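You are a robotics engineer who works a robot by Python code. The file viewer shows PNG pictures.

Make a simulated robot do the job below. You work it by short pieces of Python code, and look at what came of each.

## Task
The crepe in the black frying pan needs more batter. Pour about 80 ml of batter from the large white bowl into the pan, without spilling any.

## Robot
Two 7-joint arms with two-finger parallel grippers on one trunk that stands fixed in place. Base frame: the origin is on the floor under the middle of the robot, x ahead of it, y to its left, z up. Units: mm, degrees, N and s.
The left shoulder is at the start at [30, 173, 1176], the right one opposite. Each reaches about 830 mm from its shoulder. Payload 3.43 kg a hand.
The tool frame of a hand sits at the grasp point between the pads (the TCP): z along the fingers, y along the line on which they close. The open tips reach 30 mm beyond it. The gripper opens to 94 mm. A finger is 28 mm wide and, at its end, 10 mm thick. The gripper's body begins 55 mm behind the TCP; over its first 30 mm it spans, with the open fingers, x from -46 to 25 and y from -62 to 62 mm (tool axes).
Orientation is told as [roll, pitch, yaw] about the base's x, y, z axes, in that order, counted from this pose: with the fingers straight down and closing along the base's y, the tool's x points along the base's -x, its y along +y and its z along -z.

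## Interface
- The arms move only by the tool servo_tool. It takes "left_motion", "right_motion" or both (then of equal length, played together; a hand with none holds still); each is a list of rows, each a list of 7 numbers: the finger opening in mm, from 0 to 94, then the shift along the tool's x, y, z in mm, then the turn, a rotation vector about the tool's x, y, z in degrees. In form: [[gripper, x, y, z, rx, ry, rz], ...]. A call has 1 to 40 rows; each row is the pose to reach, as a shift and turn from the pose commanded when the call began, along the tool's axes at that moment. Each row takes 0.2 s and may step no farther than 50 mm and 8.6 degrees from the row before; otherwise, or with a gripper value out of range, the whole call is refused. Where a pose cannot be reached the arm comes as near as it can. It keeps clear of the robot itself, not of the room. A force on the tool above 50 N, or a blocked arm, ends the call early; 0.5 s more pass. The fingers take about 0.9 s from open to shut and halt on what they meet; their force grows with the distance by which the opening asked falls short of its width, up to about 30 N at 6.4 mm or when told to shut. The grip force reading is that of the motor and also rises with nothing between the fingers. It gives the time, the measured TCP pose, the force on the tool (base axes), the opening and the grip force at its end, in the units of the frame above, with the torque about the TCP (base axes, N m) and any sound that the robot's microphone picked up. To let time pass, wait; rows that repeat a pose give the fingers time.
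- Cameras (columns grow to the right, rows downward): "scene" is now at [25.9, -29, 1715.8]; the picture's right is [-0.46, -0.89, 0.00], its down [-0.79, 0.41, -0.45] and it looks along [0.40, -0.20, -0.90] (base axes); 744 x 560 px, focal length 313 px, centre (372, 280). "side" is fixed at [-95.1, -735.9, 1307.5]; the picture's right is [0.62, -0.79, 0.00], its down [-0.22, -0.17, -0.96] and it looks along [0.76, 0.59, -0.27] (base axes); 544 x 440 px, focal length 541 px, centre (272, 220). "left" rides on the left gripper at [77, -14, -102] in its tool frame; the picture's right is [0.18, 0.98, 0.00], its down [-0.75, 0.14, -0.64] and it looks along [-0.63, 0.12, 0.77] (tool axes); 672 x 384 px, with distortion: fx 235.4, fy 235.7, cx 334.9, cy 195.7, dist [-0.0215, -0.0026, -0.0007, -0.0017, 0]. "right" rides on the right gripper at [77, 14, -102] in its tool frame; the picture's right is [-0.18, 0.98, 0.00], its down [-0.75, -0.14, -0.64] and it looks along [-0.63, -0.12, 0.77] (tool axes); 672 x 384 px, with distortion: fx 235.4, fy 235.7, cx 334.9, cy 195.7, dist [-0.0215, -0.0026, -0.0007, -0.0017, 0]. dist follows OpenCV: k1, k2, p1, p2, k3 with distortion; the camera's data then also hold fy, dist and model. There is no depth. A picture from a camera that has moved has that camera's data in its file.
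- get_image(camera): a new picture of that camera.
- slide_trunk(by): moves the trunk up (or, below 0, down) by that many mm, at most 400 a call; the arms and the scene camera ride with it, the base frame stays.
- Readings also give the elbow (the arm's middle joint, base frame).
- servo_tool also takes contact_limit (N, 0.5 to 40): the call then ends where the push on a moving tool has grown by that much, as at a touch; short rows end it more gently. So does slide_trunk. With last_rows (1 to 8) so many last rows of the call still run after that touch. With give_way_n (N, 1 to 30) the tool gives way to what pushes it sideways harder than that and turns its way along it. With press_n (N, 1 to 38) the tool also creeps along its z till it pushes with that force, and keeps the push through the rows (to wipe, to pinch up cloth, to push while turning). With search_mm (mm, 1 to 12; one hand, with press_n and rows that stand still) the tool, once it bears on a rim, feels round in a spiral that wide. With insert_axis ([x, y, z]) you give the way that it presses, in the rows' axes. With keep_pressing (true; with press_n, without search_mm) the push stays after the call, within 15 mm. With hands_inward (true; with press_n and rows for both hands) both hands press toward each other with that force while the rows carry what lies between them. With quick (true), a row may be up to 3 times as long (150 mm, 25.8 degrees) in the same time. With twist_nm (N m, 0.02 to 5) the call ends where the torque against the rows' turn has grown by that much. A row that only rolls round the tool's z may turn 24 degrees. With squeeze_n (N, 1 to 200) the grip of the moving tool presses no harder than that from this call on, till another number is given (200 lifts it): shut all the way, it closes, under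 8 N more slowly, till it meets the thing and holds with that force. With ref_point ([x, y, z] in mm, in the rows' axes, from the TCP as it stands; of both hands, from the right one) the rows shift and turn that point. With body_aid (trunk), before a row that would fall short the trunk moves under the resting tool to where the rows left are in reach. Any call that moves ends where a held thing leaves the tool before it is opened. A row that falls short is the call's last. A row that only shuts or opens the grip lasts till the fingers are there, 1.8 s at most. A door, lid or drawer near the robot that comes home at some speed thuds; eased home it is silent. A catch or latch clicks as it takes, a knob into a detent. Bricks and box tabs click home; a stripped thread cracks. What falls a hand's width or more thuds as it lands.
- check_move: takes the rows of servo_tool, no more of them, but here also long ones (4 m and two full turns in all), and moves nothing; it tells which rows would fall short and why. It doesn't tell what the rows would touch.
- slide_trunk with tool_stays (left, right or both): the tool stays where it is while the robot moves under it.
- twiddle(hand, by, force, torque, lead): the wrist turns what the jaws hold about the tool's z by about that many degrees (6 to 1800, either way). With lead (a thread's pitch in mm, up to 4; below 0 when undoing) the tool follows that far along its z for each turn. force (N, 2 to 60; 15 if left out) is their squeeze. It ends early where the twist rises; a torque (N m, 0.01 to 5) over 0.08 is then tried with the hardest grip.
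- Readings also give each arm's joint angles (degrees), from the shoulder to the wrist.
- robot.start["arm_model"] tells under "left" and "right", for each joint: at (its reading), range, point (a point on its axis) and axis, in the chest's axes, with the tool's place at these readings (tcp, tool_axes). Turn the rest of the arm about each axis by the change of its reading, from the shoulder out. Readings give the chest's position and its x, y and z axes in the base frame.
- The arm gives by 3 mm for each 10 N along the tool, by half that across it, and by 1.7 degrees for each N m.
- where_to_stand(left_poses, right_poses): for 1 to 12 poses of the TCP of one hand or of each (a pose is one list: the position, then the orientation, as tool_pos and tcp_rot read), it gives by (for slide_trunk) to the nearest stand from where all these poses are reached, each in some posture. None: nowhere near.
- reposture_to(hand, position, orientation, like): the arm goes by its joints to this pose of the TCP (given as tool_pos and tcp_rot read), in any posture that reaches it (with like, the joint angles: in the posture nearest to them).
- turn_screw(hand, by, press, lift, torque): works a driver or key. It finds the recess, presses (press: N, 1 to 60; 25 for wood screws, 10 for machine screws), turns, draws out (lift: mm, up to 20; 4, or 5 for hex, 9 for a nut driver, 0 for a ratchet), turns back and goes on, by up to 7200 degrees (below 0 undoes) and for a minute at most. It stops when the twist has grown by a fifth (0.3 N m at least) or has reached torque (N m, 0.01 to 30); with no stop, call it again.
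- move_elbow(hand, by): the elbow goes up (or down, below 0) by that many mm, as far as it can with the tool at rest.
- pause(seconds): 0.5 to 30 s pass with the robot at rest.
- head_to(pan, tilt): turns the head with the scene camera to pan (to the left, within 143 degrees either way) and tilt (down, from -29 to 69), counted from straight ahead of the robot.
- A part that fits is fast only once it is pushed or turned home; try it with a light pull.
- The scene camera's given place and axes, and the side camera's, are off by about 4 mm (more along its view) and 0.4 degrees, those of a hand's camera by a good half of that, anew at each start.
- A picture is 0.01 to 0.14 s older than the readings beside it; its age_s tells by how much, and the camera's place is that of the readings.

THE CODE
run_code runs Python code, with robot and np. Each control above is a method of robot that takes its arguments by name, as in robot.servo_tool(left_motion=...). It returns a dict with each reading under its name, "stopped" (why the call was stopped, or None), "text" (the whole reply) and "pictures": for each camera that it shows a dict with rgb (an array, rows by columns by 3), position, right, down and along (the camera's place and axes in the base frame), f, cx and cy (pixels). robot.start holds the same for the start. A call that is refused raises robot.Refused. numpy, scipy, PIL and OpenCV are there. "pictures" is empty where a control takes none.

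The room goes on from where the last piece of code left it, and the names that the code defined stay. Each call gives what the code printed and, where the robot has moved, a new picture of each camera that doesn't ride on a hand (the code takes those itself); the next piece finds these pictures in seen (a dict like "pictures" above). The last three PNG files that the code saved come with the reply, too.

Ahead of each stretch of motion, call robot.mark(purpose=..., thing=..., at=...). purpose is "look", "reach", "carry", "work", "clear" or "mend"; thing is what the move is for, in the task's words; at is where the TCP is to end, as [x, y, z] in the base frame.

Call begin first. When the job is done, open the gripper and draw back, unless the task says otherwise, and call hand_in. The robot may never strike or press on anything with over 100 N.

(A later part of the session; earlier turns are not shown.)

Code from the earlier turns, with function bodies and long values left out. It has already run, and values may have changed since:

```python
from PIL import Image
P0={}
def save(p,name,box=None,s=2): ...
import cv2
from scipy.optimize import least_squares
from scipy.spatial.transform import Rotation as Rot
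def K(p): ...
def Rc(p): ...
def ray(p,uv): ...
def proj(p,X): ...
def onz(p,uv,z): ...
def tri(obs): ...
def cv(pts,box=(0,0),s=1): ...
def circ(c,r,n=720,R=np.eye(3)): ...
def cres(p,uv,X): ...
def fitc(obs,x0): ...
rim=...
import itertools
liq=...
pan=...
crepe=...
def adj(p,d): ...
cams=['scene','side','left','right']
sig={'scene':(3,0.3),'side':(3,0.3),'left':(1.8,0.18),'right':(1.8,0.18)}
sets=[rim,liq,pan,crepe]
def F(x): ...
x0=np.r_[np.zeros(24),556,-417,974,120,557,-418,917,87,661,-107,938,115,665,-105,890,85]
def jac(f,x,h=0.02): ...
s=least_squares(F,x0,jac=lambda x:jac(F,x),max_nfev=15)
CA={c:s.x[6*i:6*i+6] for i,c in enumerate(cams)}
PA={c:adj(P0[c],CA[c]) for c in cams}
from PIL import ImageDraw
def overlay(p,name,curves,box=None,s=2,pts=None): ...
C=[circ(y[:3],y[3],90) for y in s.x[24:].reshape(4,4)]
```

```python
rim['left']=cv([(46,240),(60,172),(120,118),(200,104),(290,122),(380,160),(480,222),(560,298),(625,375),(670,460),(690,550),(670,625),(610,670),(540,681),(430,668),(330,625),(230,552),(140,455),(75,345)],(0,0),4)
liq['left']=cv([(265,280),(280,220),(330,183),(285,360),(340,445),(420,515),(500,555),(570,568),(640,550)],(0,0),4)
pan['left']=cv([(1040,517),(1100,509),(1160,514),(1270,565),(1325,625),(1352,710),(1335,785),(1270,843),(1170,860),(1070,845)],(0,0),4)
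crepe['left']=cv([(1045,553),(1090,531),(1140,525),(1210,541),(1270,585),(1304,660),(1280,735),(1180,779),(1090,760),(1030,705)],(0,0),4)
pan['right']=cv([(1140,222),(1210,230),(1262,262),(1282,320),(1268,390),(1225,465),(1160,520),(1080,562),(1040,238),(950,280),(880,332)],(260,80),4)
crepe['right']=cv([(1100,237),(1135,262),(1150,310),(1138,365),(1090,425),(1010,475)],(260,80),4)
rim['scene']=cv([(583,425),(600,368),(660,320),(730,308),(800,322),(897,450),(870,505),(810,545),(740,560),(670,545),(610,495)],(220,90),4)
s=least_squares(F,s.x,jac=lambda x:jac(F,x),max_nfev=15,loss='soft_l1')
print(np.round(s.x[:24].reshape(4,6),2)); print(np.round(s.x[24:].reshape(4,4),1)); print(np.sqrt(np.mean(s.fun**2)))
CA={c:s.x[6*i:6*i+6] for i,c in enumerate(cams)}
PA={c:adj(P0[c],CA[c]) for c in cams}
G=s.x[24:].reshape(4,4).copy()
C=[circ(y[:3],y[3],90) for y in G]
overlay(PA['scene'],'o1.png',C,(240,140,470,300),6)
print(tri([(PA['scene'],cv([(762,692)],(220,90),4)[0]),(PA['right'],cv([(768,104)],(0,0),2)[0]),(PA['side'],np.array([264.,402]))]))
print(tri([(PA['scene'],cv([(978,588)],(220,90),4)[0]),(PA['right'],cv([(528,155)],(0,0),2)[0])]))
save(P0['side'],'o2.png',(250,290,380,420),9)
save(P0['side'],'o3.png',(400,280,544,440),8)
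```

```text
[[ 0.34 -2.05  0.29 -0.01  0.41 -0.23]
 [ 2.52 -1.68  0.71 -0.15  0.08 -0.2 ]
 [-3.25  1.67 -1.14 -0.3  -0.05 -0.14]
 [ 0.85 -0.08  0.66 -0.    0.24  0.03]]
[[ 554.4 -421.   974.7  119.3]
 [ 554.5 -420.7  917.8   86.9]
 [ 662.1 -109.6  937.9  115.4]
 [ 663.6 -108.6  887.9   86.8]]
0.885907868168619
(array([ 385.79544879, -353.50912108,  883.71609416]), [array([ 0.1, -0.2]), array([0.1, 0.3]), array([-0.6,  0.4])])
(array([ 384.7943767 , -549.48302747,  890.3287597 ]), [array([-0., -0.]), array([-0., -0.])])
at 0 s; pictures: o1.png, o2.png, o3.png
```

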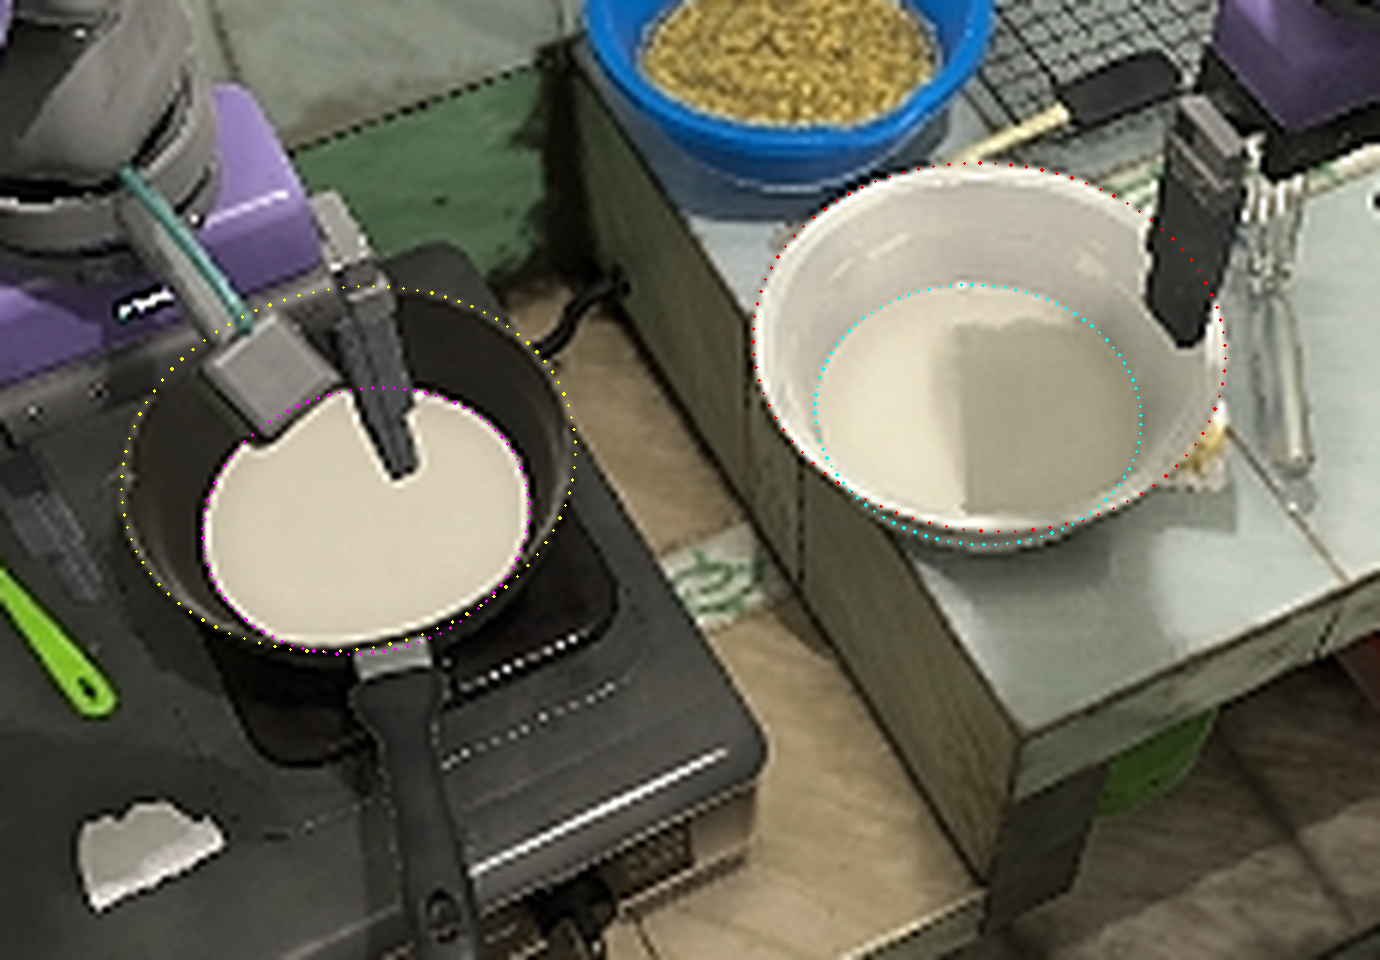

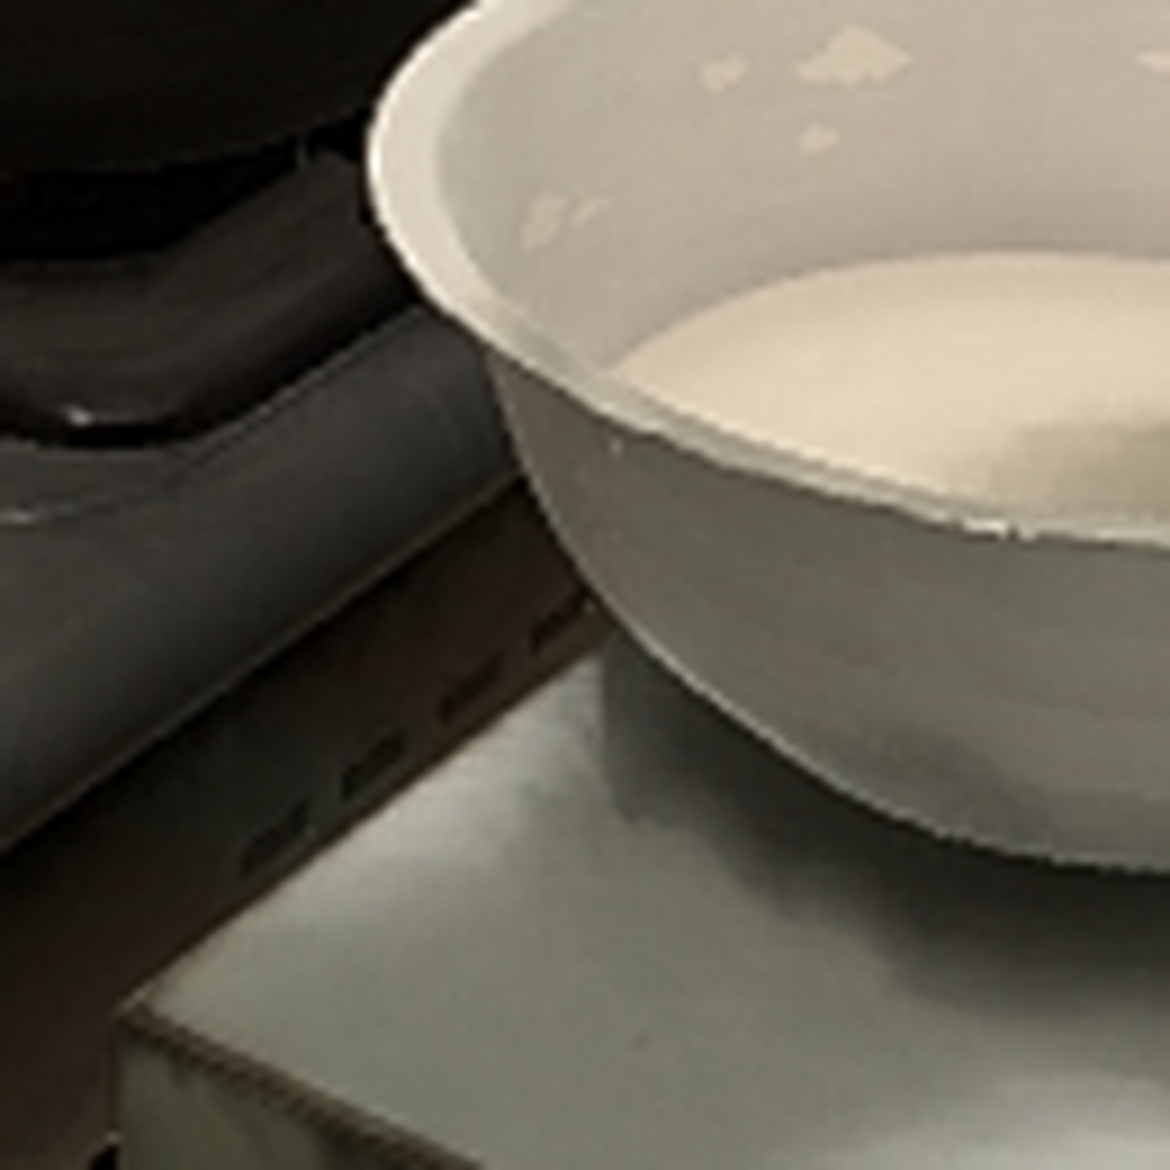

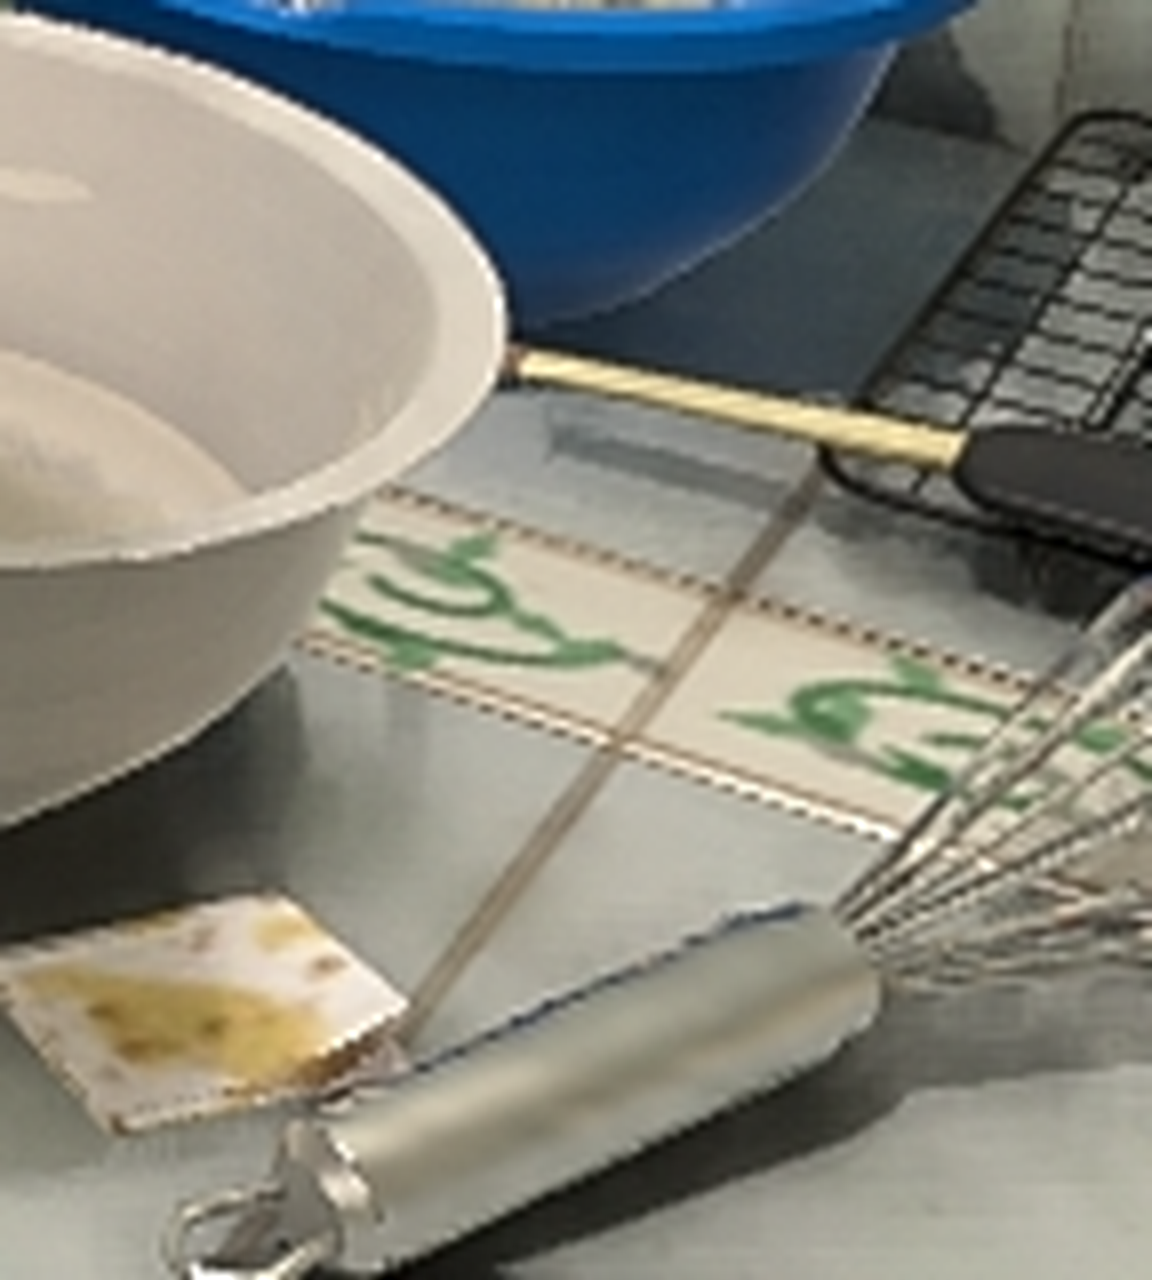

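```python
BC=np.array([554.4,-421.0]); ZR=974.7
p=PA['side']
from scipy.ndimage import map_coordinates, gaussian_filter
def refine(p,pts,w=2.0,closed=False,ch=None):
    g=np.asarray(p['rgb']).astype(float)
    g=g.mean(2) if ch is None else ch(g)
    pts=np.array(pts); out=[]
    for i,u in enumerate(pts):
        t=pts[min(i+1,len(pts)-1)]-pts[max(i-1,0)]; t/=np.linalg.norm(t); n=np.array([t[1],-t[0]])
        ss=np.arange(-w,w+.01,.1); prof=0
        for k in (-1,-.5,0,.5,1):
            q=u+k*t+ss[:,None]*n
            prof=prof+map_coordinates(g,[q[:,1],q[:,0]],order=3)
        d=np.abs(np.gradient(prof)); out.append(u+ss[np.argmax(d)]*n)
    return np.array(out)
sil=cv([(207,490),(218,530),(240,580),(275,632),(320,680),(380,730),(450,773),(520,802),(590,818),(660,822),(730,813),(800,793),(870,762),(930,725),(980,682),(1015,635),(1035,595),(1047,565)],(270,250),6)
sil=refine(p,sil)
zs=np.arange(884,976,3.)
rr=np.array([np.linalg.norm(onz(p,sil,z)[:,:2]-BC,axis=1) for z in zs])
for z,r in zip(zs,rr): print(z, round(r[:9].min(),1), r[:9].argmin(), round(r[9:].min(),1), 9+r[9:].argmin())
inner={'side':cv([(172,350),(200,280),(300,222),(420,195),(560,187),(800,212),(950,262),(1050,322),(1108,410),(1090,480),(1040,522),(200,430)],(270,250),6),
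'right':cv([(220,550),(240,650),(320,760),(450,830),(580,846),(720,825),(850,755),(920,680),(240,440)],(260,80),6),
'left':cv([(82,270),(100,195),(170,148),(110,375),(200,497),(330,603),(450,648),(560,654),(640,605)],(0,0),4)}
print(fitc([(PA[k],v) for k,v in inner.items()],[554,-421,970,108]))
for i in range(4):
    r=robot.pause(seconds=3)
    print(r['time'],r['right_ft_force'],r['right_torque'],r['left_ft_force'])
print(r['text'])
```

```text
884.0 54.6 7 55.8 9
887.0 59.0 7 60.3 10
890.0 63.3 6 63.5 11
893.0 66.7 5 66.8 11
896.0 69.7 5 70.4 11
899.0 72.8 5 73.6 12
902.0 76.1 5 76.3 12
905.0 79.6 5 79.2 12
908.0 82.3 4 82.4 12
911.0 85.0 4 85.3 13
914.0 87.5 3 87.8 13
917.0 89.5 3 90.4 13
920.0 91.7 3 92.3 14
923.0 92.9 2 94.2 14
926.0 94.3 2 95.0 15
929.0 95.9 1 96.1 15
932.0 96.6 1 96.9 16
935.0 97.5 1 97.4 16
938.0 98.8 1 98.3 16
941.0 99.6 0 99.4 16
944.0 100.4 0 100.4 17
947.0 101.5 0 101.3 17
950.0 103.0 0 102.6 17
953.0 104.7 0 104.2 17
956.0 106.7 0 106.1 17
959.0 109.0 0 108.2 17
962.0 111.5 0 110.6 17
965.0 114.2 0 113.3 17
968.0 117.2 0 116.2 17
971.0 120.4 0 119.2 17
974.0 123.8 0 122.5 17
(array([ 553.5, -421.2,  972.9,  107.8]), [np.float64(0.56), np.float64(0.47), np.float64(0.61)])
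3.0 [0.4, 0.9, 0.2] [-0.02, 0.0, -0.04] [0.6, 0.4, 0.1]
6.0 [-0.4, -0.1, -0.4] [0.01, -0.03, 0.03] [0.3, -0.8, -0.3]
9.0 [-0.8, 0.3, -0.1] [0.0, -0.01, 0.02] [-0.4, 0.0, -1.3]
12.0 [0.1, 0.0, -0.7] [-0.01, 0.03, 0.03] [0.0, 0.0, -0.2]
time: 12.0
left_tool_pos: [426.9, -41.6, 1255.7]
left_tcp_rot: [0.0, 0.0, 0.0]
left_ft_force: [0.0, 0.0, -0.2]
left_mean force: [-0.03, 0.0, -0.05]
left_torque: [0.0, -0.01, 0.0]
left_width: 94.2
left_grip_force: 0.1
left_joint angles: [-36.2, 32.6, 1.1, 75.6, -16.5, 84.5, 40.7]
left_elbow: [194.7, 147.7, 1454.2]
right_tool_pos: [387.0, -430.3, 1206.1]
right_tcp_rot: [0.1, 0.0, 0.1]
right_ft_force: [0.1, 0.0, -0.7]
right_mean force: [-0.05, -0.12, 0.29]
right_torque: [-0.01, 0.03, 0.03]
right_width: 93.9
right_grip_force: 0.0
right_joint angles: [21.2, 10.3, -3.7, 86.9, -18.1, 74.8, -21.3]
right_elbow: [116.9, -314.0, 1452.4]
trunk travel left (down, up): [-293.0, 117.0]
chest position: [0.1, 0.1, 1177.0]
chest axes: [[1.0, 0.0, 0.0], [0.0, 1.0, 0.0], [0.0, 0.0, 1.0]]
head pan, tilt: [-27.4, 63.5]
at 12 s; pictures: scene, side
```

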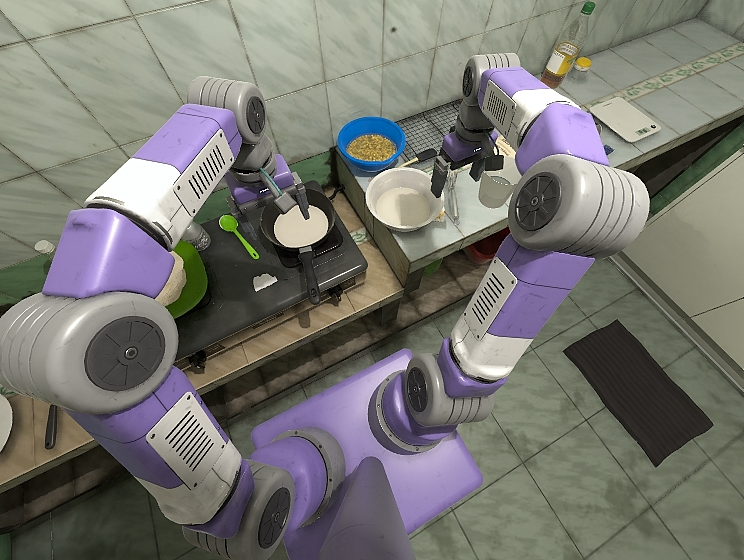

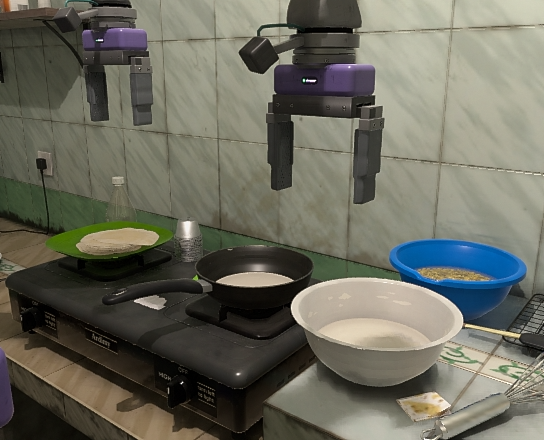

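```python
from scipy.interpolate import PchipInterpolator
pz=np.array([887,890,899,908,917.8,926,935,944,972.5,975.0])-ZR
pr=np.array([50,58,69.7,79,86.9,91.8,95.2,98.3,107.8,119])
gx=np.arange(-120,120.01,0.5); GX,GY=np.meshgrid(gx,gx); GR=np.hypot(GX,GY)
def floor_of(pz,pr): 
    Z=np.interp(GR,pr,pz); Z[GR>pr[-1]]=1e4; return Z
FZ=floor_of(pz,pr)
def vol(h0,th,FZ=FZ): return np.clip(h0+GX*np.tan(np.radians(th))-FZ,0,None).sum()*.25/1000
def cap(th,head=0,FZ=FZ): return vol(pz[-1]-119*np.tan(np.radians(th))+head/np.cos(np.radians(th)),th,FZ)
def cap2(th,head=0,FZ=FZ): # crest at inner flange edge
    Z=FZ.copy(); Z[GR>107.8]=1e4
    return vol(pz[-2]-107.8*np.tan(np.radians(th))+head/np.cos(np.radians(th)),th,Z)
print(vol(917.8-ZR,0))
for th in range(20,50,2): print(th,round(cap(th)),round(cap2(th)),round(cap2(th,2)))
R0=np.diag([-1.,1,-1])
def Rz(a): return Rot.from_euler('z',a,degrees=True).as_matrix()
def Rx(a): return Rot.from_euler('x',a,degrees=True).as_matrix()
def Ry(a): return Rot.from_euler('y',a,degrees=True).as_matrix()
def rpy2R(e): return Rot.from_euler('xyz',e,degrees=True).as_matrix()@R0
def R2rpy(R): return Rot.from_matrix(R@R0.T).as_euler('xyz',degrees=True)
# pad extent from the right camera picture
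pr_=P0['right']; Tp=np.array(robot.start['right_tool_pos'])
for uv in [(822,252),(822,325),(835,365),(835,380),(862,437),(895,425),(845,290)]:
    d=ray(pr_,cv([uv],(0,0),2))[0]; t=(Tp[1]+47-pr_['position'][1])/d[1]; print(uv,np.round(R0.T@(pr_['position']+t*d-Tp),1))
# blue bowl, jug
blue={'side':cv([(1047,140),(1100,80),(1300,44),(1450,55)],(180,230),5),'scene':cv([(472,200),(510,130),(610,105),(700,130),(743,195),(710,265),(610,305),(520,280)],(220,90),4),'left':cv([(310,805),(350,735),(450,712),(560,735),(340,875),(430,940)],(0,0),4)}
print('blue',fitc([(PA[k],v) for k,v in blue.items()],[800,-430,980,110]))
print('jug',onz(PA['right'],cv([(440,300),(385,245)],(0,0),2),885), onz(PA['right'],cv([(420,385),(240,325)],(0,0),2),1020))
```

```text
511.62829537232335
20 944 988 1047
22 836 889 946
24 733 794 850
26 637 706 759
28 547 622 673
30 466 545 593
32 394 475 520
34 331 412 455
36 275 357 396
38 227 308 344
40 185 264 298
42 148 225 256
44 116 190 219
46 88 159 186
48 65 131 156
(822, 252) [11.  47.  31.5]
(822, 325) [-13.5  47.   29.9]
(835, 365) [-17.5  47.   13.5]
(835, 380) [-22.8  47.   12.8]
(862, 437) [-20.8  47.  -13.9]
(895, 425) [  0.4  47.  -31. ]
(845, 290) [11.1 47.   7.7]
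blue (array([ 818.1, -444.8,  976.8,  118. ]), [np.float64(0.93), np.float64(0.78), np.float64(1.52)])
jug [[ 496.51764279 -688.59229572  885.        ]
 [ 433.61286976 -711.41088035  885.        ]] [[ 504.16182823 -654.26567146 1020.        ]
 [ 428.83955856 -755.61741352 1020.        ]]
at 12 s; pictures: none, as the robot has not moved
```

```python
from scipy.spatial.transform import Slerp
def grasp_pose(psi,C=BC,zr=974.0,lean=27,depth=26):
    u=np.array([np.cos(np.radians(psi)),np.sin(np.radians(psi)),0]); k=np.array([0,0,1.])
    a=np.radians(lean); z=np.sin(a)*u-np.cos(a)*k; y=np.cos(a)*u+np.sin(a)*k; x=np.cross(y,z)
    E=np.r_[C,zr]-119.3*u
    return E+5.3*y+depth*z, np.c_[x,y,z]
PSI=45
Pg,Rg=grasp_pose(PSI); print(Pg,R2rpy(Rg))
cmd=[np.array(r['right_tool_pos'],float),rpy2R(r['right_tcp_rot'])]
def rows(poses,g,base=None):
    p0,Rr=base if base is not None else cmd
    gs=np.broadcast_to(g,len(poses))
    return [[float(gi)]+[float(v) for v in Rr.T@(p-p0)]+[float(v) for v in np.degrees(Rot.from_matrix(Rr.T@R).as_rotvec())] for gi,(p,R) in zip(gs,poses)]
def steps(poses,base=None):
    L=[tuple(base if base is not None else cmd)]+list(poses)
    return max(np.linalg.norm(b[0]-a[0]) for a,b in zip(L,L[1:])), max(np.degrees(Rot.from_matrix(a[1].T@b[1]).magnitude()) for a,b in zip(L,L[1:]))
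def sm(t): t=np.clip(t,0,1); return t*t*(3-2*t)
def mj(t): t=np.clip(t,0,1); return t**3*(10-15*t+6*t*t)
def slerp(A,B,t): return A@Rot.from_rotvec(t*Rot.from_matrix(A.T@B).as_rotvec()).as_matrix()
def bez(Ps,t):
    Ps=[np.array(p,float) for p in Ps]
    while len(Ps)>1: Ps=[a+(b-a)*t for a,b in zip(Ps,Ps[1:])]
    return Ps[0]
Ppre=Pg-80*Rg[:,2]
N=12
app=[(bez([cmd[0],Ppre-70*Rg[:,2],Ppre],sm(i/N)),slerp(cmd[1],Rg,sm(i/(N-1)))) for i in range(1,N+1)]
print(steps(app))
# bowl frame: origin rim centre, x toward lip
Bp=np.r_[BC,ZR]; BR=Rz(PSI)
relp=BR.T@(Pg-Bp); relR=BR.T@Rg
def tool_from_bowl(bp,bR): return bp+bR@relp, bR@relR
def bowl_from_lip(L,psi,th):
    bR=Rz(psi)@Ry(th); return np.array(L)-bR@np.array([119.3,0,0]),bR
PAN=np.array([662.5,-109.3])
for psi2 in (45,55):
    u=Rz(psi2)[:,0]
    L=np.r_[PAN,1000]-10*u
    test=app+[(Pg,Rg),(Pg+[0,0,90],Rg),tool_from_bowl(*bowl_from_lip(L+[0,0,60],psi2,0)),tool_from_bowl(*bowl_from_lip(L,psi2,28)),tool_from_bowl(*bowl_from_lip(L,psi2,40))]
    print([ (np.round(p),np.round(R2rpy(R))) for p,R in test[-3:]])
    print(robot.check_move(right_motion=rows(test,50))['text'])
# pan handle
print(tri([(PA['side'],cv([(183,490)],(90,210),6)[0]),(PA['left'],cv([(1330,162)],(0,0),4)[0]),(PA['scene'],cv([(375,812)],(220,90),4)[0])]))
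print(tri([(PA['side'],cv([(690,432)],(90,210),6)[0]),(PA['left'],cv([(1208,510)],(0,0),4)[0]),(PA['scene'],cv([(342,638)],(220,90),4)[0])]))
print('jug spout',tri([(PA['right'],cv([(420,383)],(0,0),2)[0]),(PA['scene'],cv([(1047,325)],(220,90),4)[0])]))
```

```text
[ 481.72786959 -493.67213041  953.23998002] [ 27.   0. -45.]
(np.float64(30.032229334111477), np.float64(7.091916662491561))
[(array([ 498., -273., 1039.]), array([ 27.,   0., -45.])), (array([ 510., -262., 1085.]), array([ -1.,   0., -45.])), (array([ 525., -246., 1126.]), array([-13.,   0., -45.]))]
every row is in reach
[(array([ 529., -299., 1039.]), array([ 27.,   0., -35.])), (array([ 539., -286., 1085.]), array([ -1.,   0., -35.])), (array([ 551., -268., 1126.]), array([-13.,   0., -35.]))]
every row is in reach
(array([393.32032205, -51.37189597, 957.30047077]), [array([-0.6,  0.1]), array([-0.1,  0.8]), array([0.2, 0. ])])
(array([546.62580096, -85.27619893, 930.80037031]), [array([-1.8,  1. ]), array([-0.8,  1.5]), array([ 0.2, -0.1])])
jug spout (array([ 532.22579326, -692.04019183,  972.70131578]), [array([-0.3, -0.6]), array([-0.2, -0.3])])
at 12 s; pictures: scene, side
```

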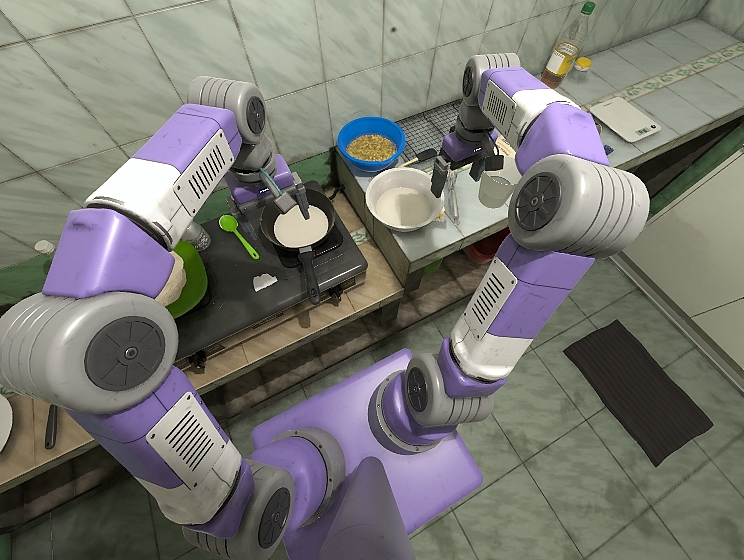

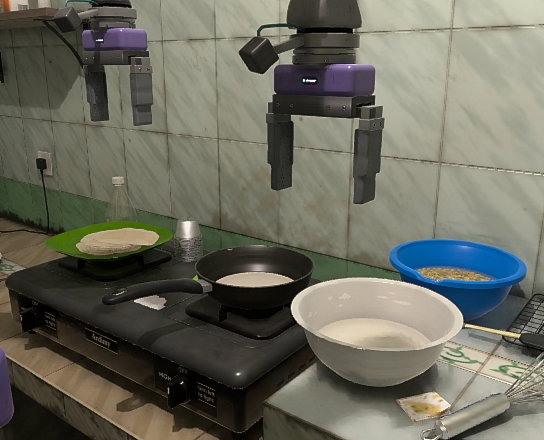

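```python
def avgpic(c,n=4):
    ps=[robot.get_image(camera=c)['pictures'][c] for _ in range(n)]
    q=dict(ps[-1]); q['rgb']=np.mean([np.asarray(p['rgb'],float) for p in ps],0); return q
BASE={c:avgpic(c,3) for c in cams}
def go(poses,g,**kw):
    global cmd
    r=robot.servo_tool(right_motion=rows(poses,g),**kw)
    if r['stopped']: 
        print('STOPPED',r['stopped']); cmd=[np.array(r['right_tool_pos'],float),rpy2R(r['right_tcp_rot'])]
    else: cmd=[poses[-1][0].copy(),poses[-1][1].copy()]
    return r
def show(r):
    print('\n'.join(l for l in r['text'].split('\n') if not l.startswith(('left_','chest axes','head'))))
    print('cmd',np.round(cmd[0],1),np.round(R2rpy(cmd[1]),2))
robot.mark(purpose='reach',thing='large white bowl',at=[float(v) for v in Pg])
r=go(app,[94-(94-44)*sm(i/8) for i in range(1,N+1)]); show(r)
P1={c:avgpic(c,1) for c in ['right','side']}
Cs=[circ(np.r_[BC,ZR],119.3,180),circ(np.r_[BC,972.9],107.8,180),circ(np.r_[BC,917.8],86.9,120)]
overlay(P1['right'],'o1.png',Cs,None,2.2)
```

```text
time: 14.7
right_tool_pos: [456.2, -521.6, 1023.4]
right_tcp_rot: [26.8, -0.2, -45.2]
right_ft_force: [-0.6, 0.5, -0.2]
right_torque: [-0.03, -0.02, -0.01]
right_width: 43.2
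right_grip_force: 0.0
right_joint angles: [43.5, 38.5, -4.8, 70.1, 19.0, 59.5, -13.1]
right_elbow: [191.9, -400.8, 1338.6]
right joints allow a turn about the tool's z of: [200.0, -200.0]
trunk travel left (down, up): [-293.0, 117.0]
chest position: [0.1, 0.2, 1177.0]
cmd [ 456.  -519.4 1024.5] [ 27.   0. -45.]
at 15 s; pictures: scene, side, o1.png
```

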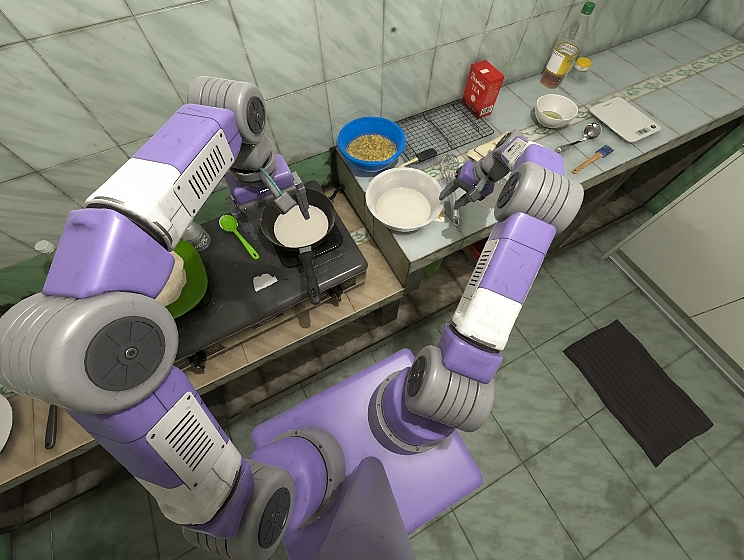

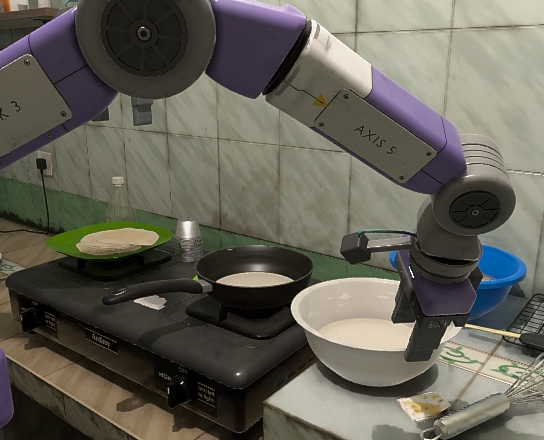

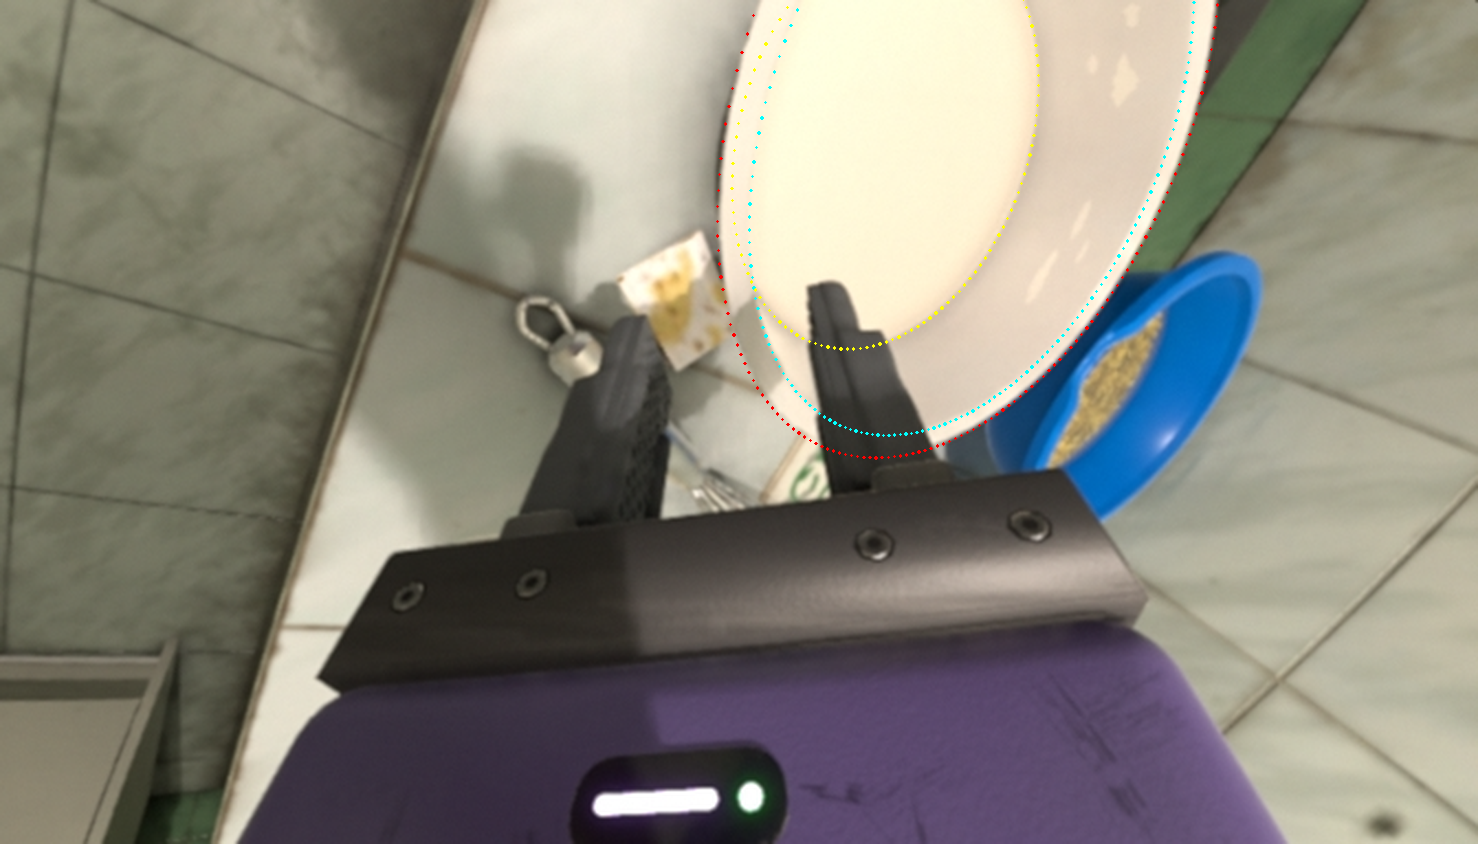

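```python
r=robot.get_image(camera='right'); print(r.get('right_tool_pos'),r.get('right_tcp_rot'))
cmd[0]=cmd[0]+np.array([0.2,-2.0,-1.0])
Pg,Rg=grasp_pose(45,C=BC+np.array([0.5,0.5]))
p0=cmd[0].copy(); n=7
ins=[(p0+(Pg-p0)*sm(i/n),Rg) for i in range(1,n+1)]+[(Pg,Rg)]*3
r=go(ins,[44,44,44,44,38,32,26,16,0,0]); show(r)
P2={c:avgpic(c,2) for c in ['right','side','left']}
overlay(P2['right'],'o1.png',Cs,None,2.2)
overlay(adj(P2['side'],CA['side']),'o2.png',Cs,(270,240,510,420),5)
overlay(adj(P2['left'],CA['left']),'o3.png',Cs,(0,0,240,200),5)
```

```text
None None
time: 17.7
right_tool_pos: [482.5, -493.0, 955.4]
right_tcp_rot: [27.2, 0.6, -45.4]
right_ft_force: [2.1, 1.4, 2.9]
right_mean force: [2.21, 0.65, 1.95]
right_torque: [0.35, 0.09, -0.17]
right_width: 14.4
right_grip_force: 30.4
right_joint angles: [42.1, 46.5, -3.7, 70.2, 20.2, 51.8, -13.1]
right_elbow: [221.4, -404.1, 1304.7]
right joints allow a turn about the tool's z of: [200.0, -200.0]
trunk travel left (down, up): [-293.0, 117.0]
chest position: [0.2, 0.2, 1177.0]
cmd [ 482.2 -493.2  953.2] [ 27.   0. -45.]
at 18 s; pictures: scene, side, o1.png, o2.png, o3.png
```

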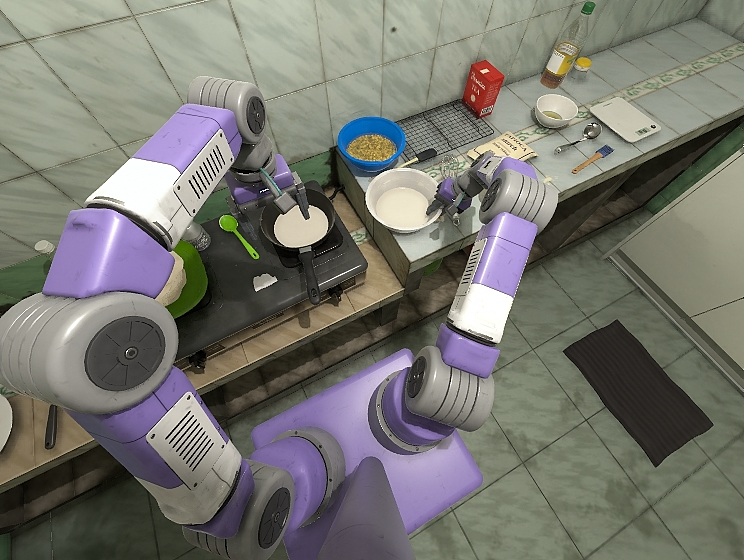

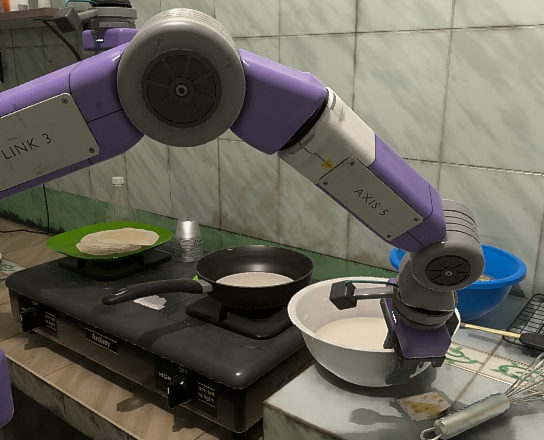

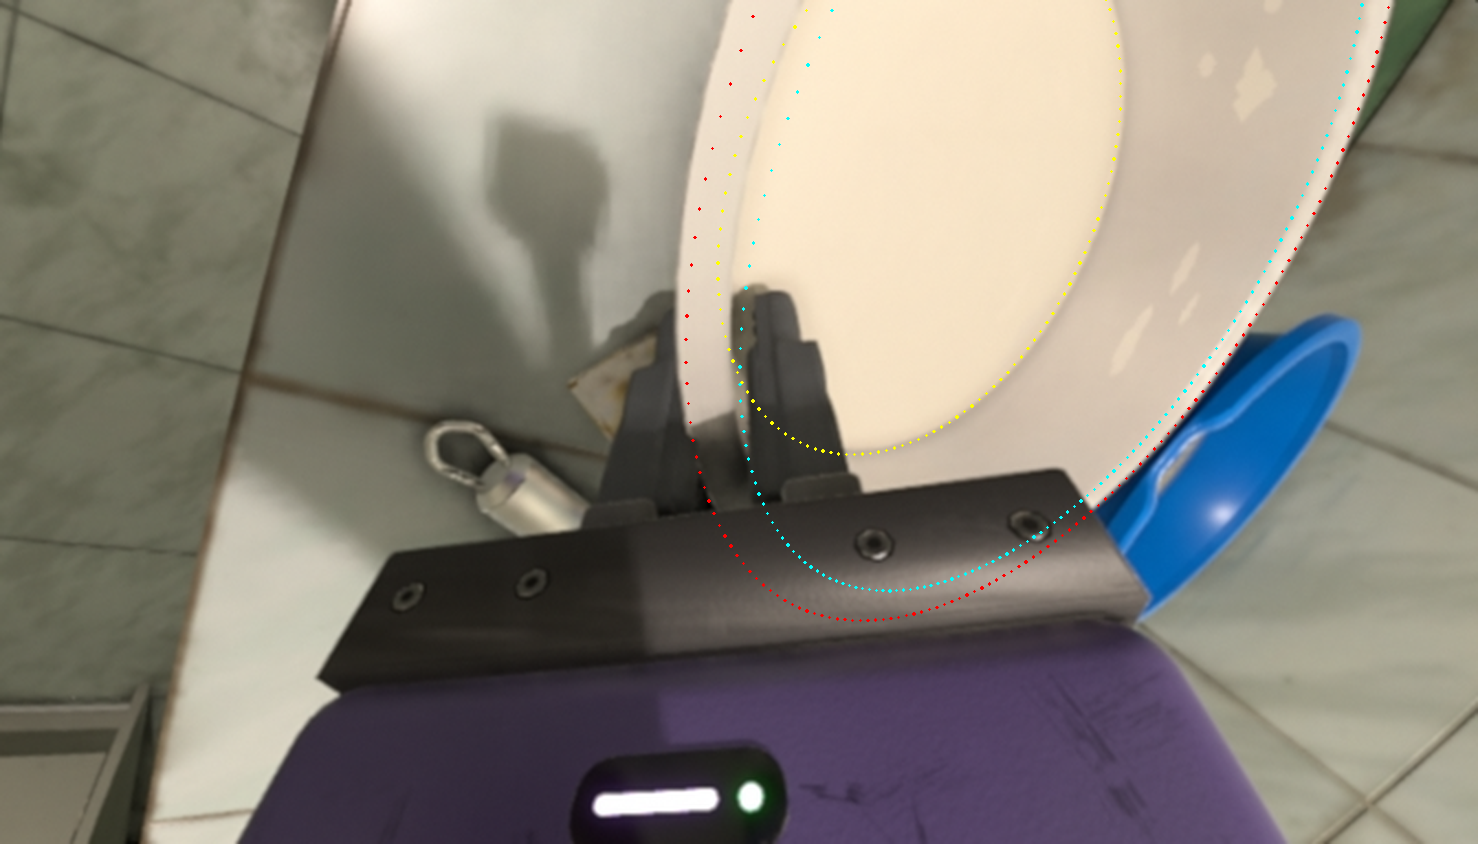

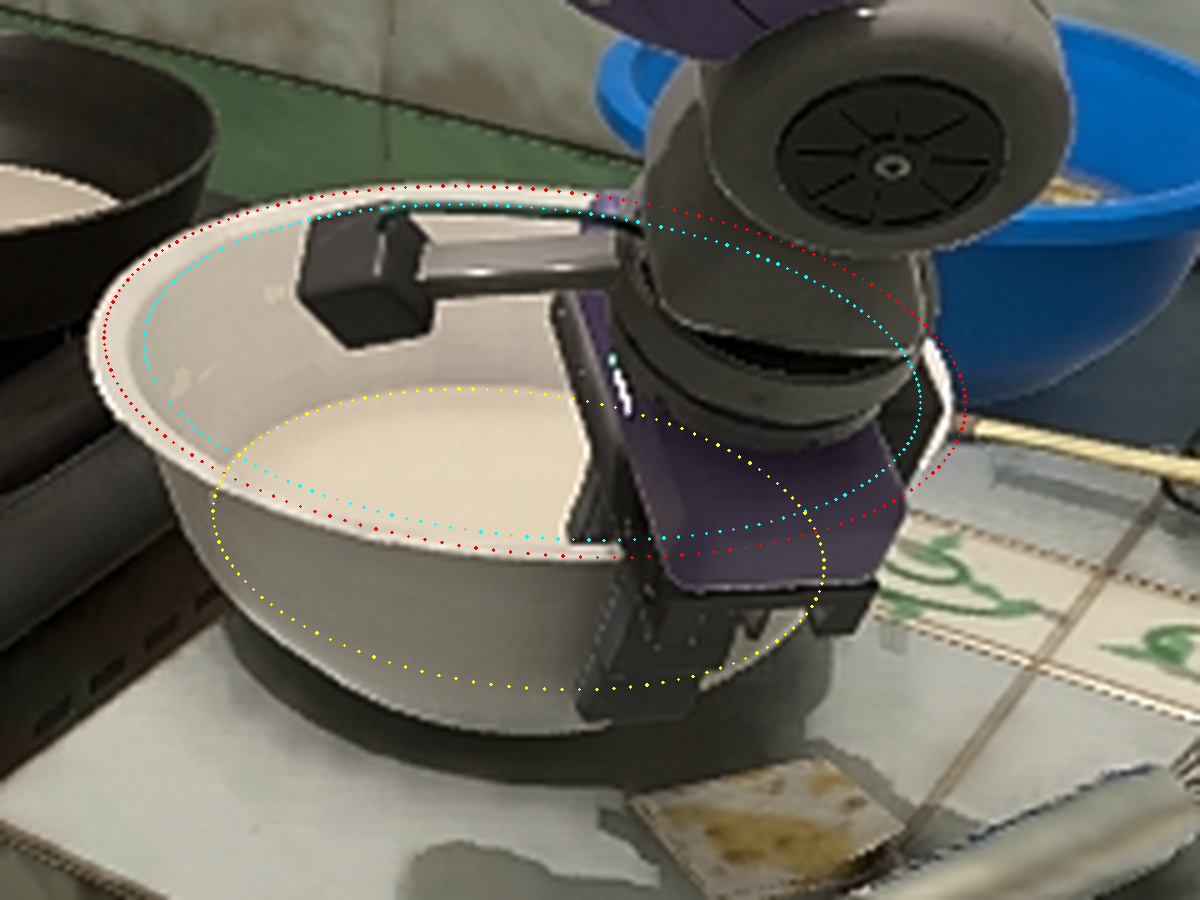

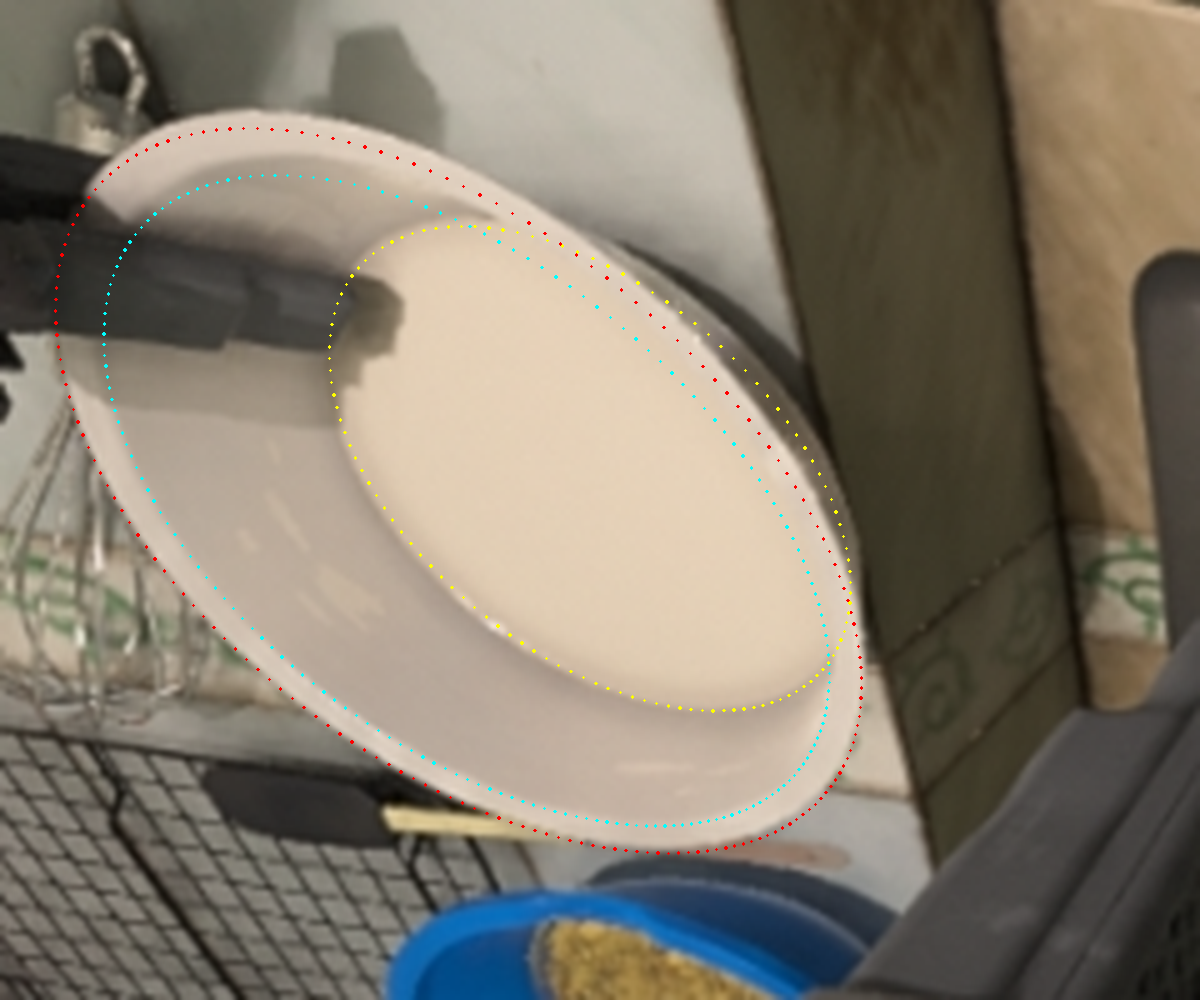

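```python
p0=cmd[0].copy(); p1=p0+np.array([3,20,80]); n=11
robot.mark(purpose='carry',thing='large white bowl',at=[float(v) for v in p1])
lift=[(bez([p0,p0+[0,0,60],p1],mj(i/n)),Rg) for i in range(1,n+1)]
r=go(lift,0); show(r)
r=robot.pause(seconds=4); show(r); r3=r
P3={c:avgpic(c,2) for c in cams}
dP=np.array(r['right_tool_pos'])-[482.5,-493.0,955.4]
Cs3=[c+dP for c in Cs]
overlay(P3['right'],'o1.png',Cs3,None,2.2)
overlay(adj(P3['side'],CA['side']),'o2.png',Cs3,(250,180,490,360),5)
overlay(adj(P3['left'],CA['left']),'o3.png',Cs3,(0,0,240,220),5)
```

```text
time: 20.0
right_tool_pos: [486.1, -472.9, 1033.6]
right_tcp_rot: [26.7, -0.1, -45.3]
right_ft_force: [0.2, 0.3, -6.0]
right_torque: [-0.48, 0.4, 0.0]
right_width: 13.7
right_grip_force: 30.0
right_joint angles: [37.0, 36.2, -5.0, 75.6, 17.9, 54.7, -7.4]
right_elbow: [201.4, -381.8, 1353.1]
right joints allow a turn about the tool's z of: [200.0, -210.0]
trunk travel left (down, up): [-293.0, 117.0]
chest position: [0.5, -0.2, 1177.0]
cmd [ 485.2 -473.2 1033.2] [ 27.   0. -45.]
time: 24.0
right_tool_pos: [486.0, -473.1, 1033.3]
right_tcp_rot: [26.7, -0.1, -45.3]
right_ft_force: [0.2, -1.3, -6.4]
right_mean force: [-0.02, 0.01, -5.96]
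right_torque: [-0.43, 0.39, -0.01]
right_width: 13.7
right_grip_force: 30.2
right_joint angles: [37.0, 36.2, -5.0, 75.6, 17.9, 54.7, -7.4]
right_elbow: [201.4, -381.8, 1353.1]
trunk travel left (down, up): [-293.0, 117.0]
chest position: [0.5, -0.2, 1177.0]
cmd [ 485.2 -473.2 1033.2] [ 27.   0. -45.]
at 24 s; pictures: scene, side, o1.png, o2.png, o3.png
```

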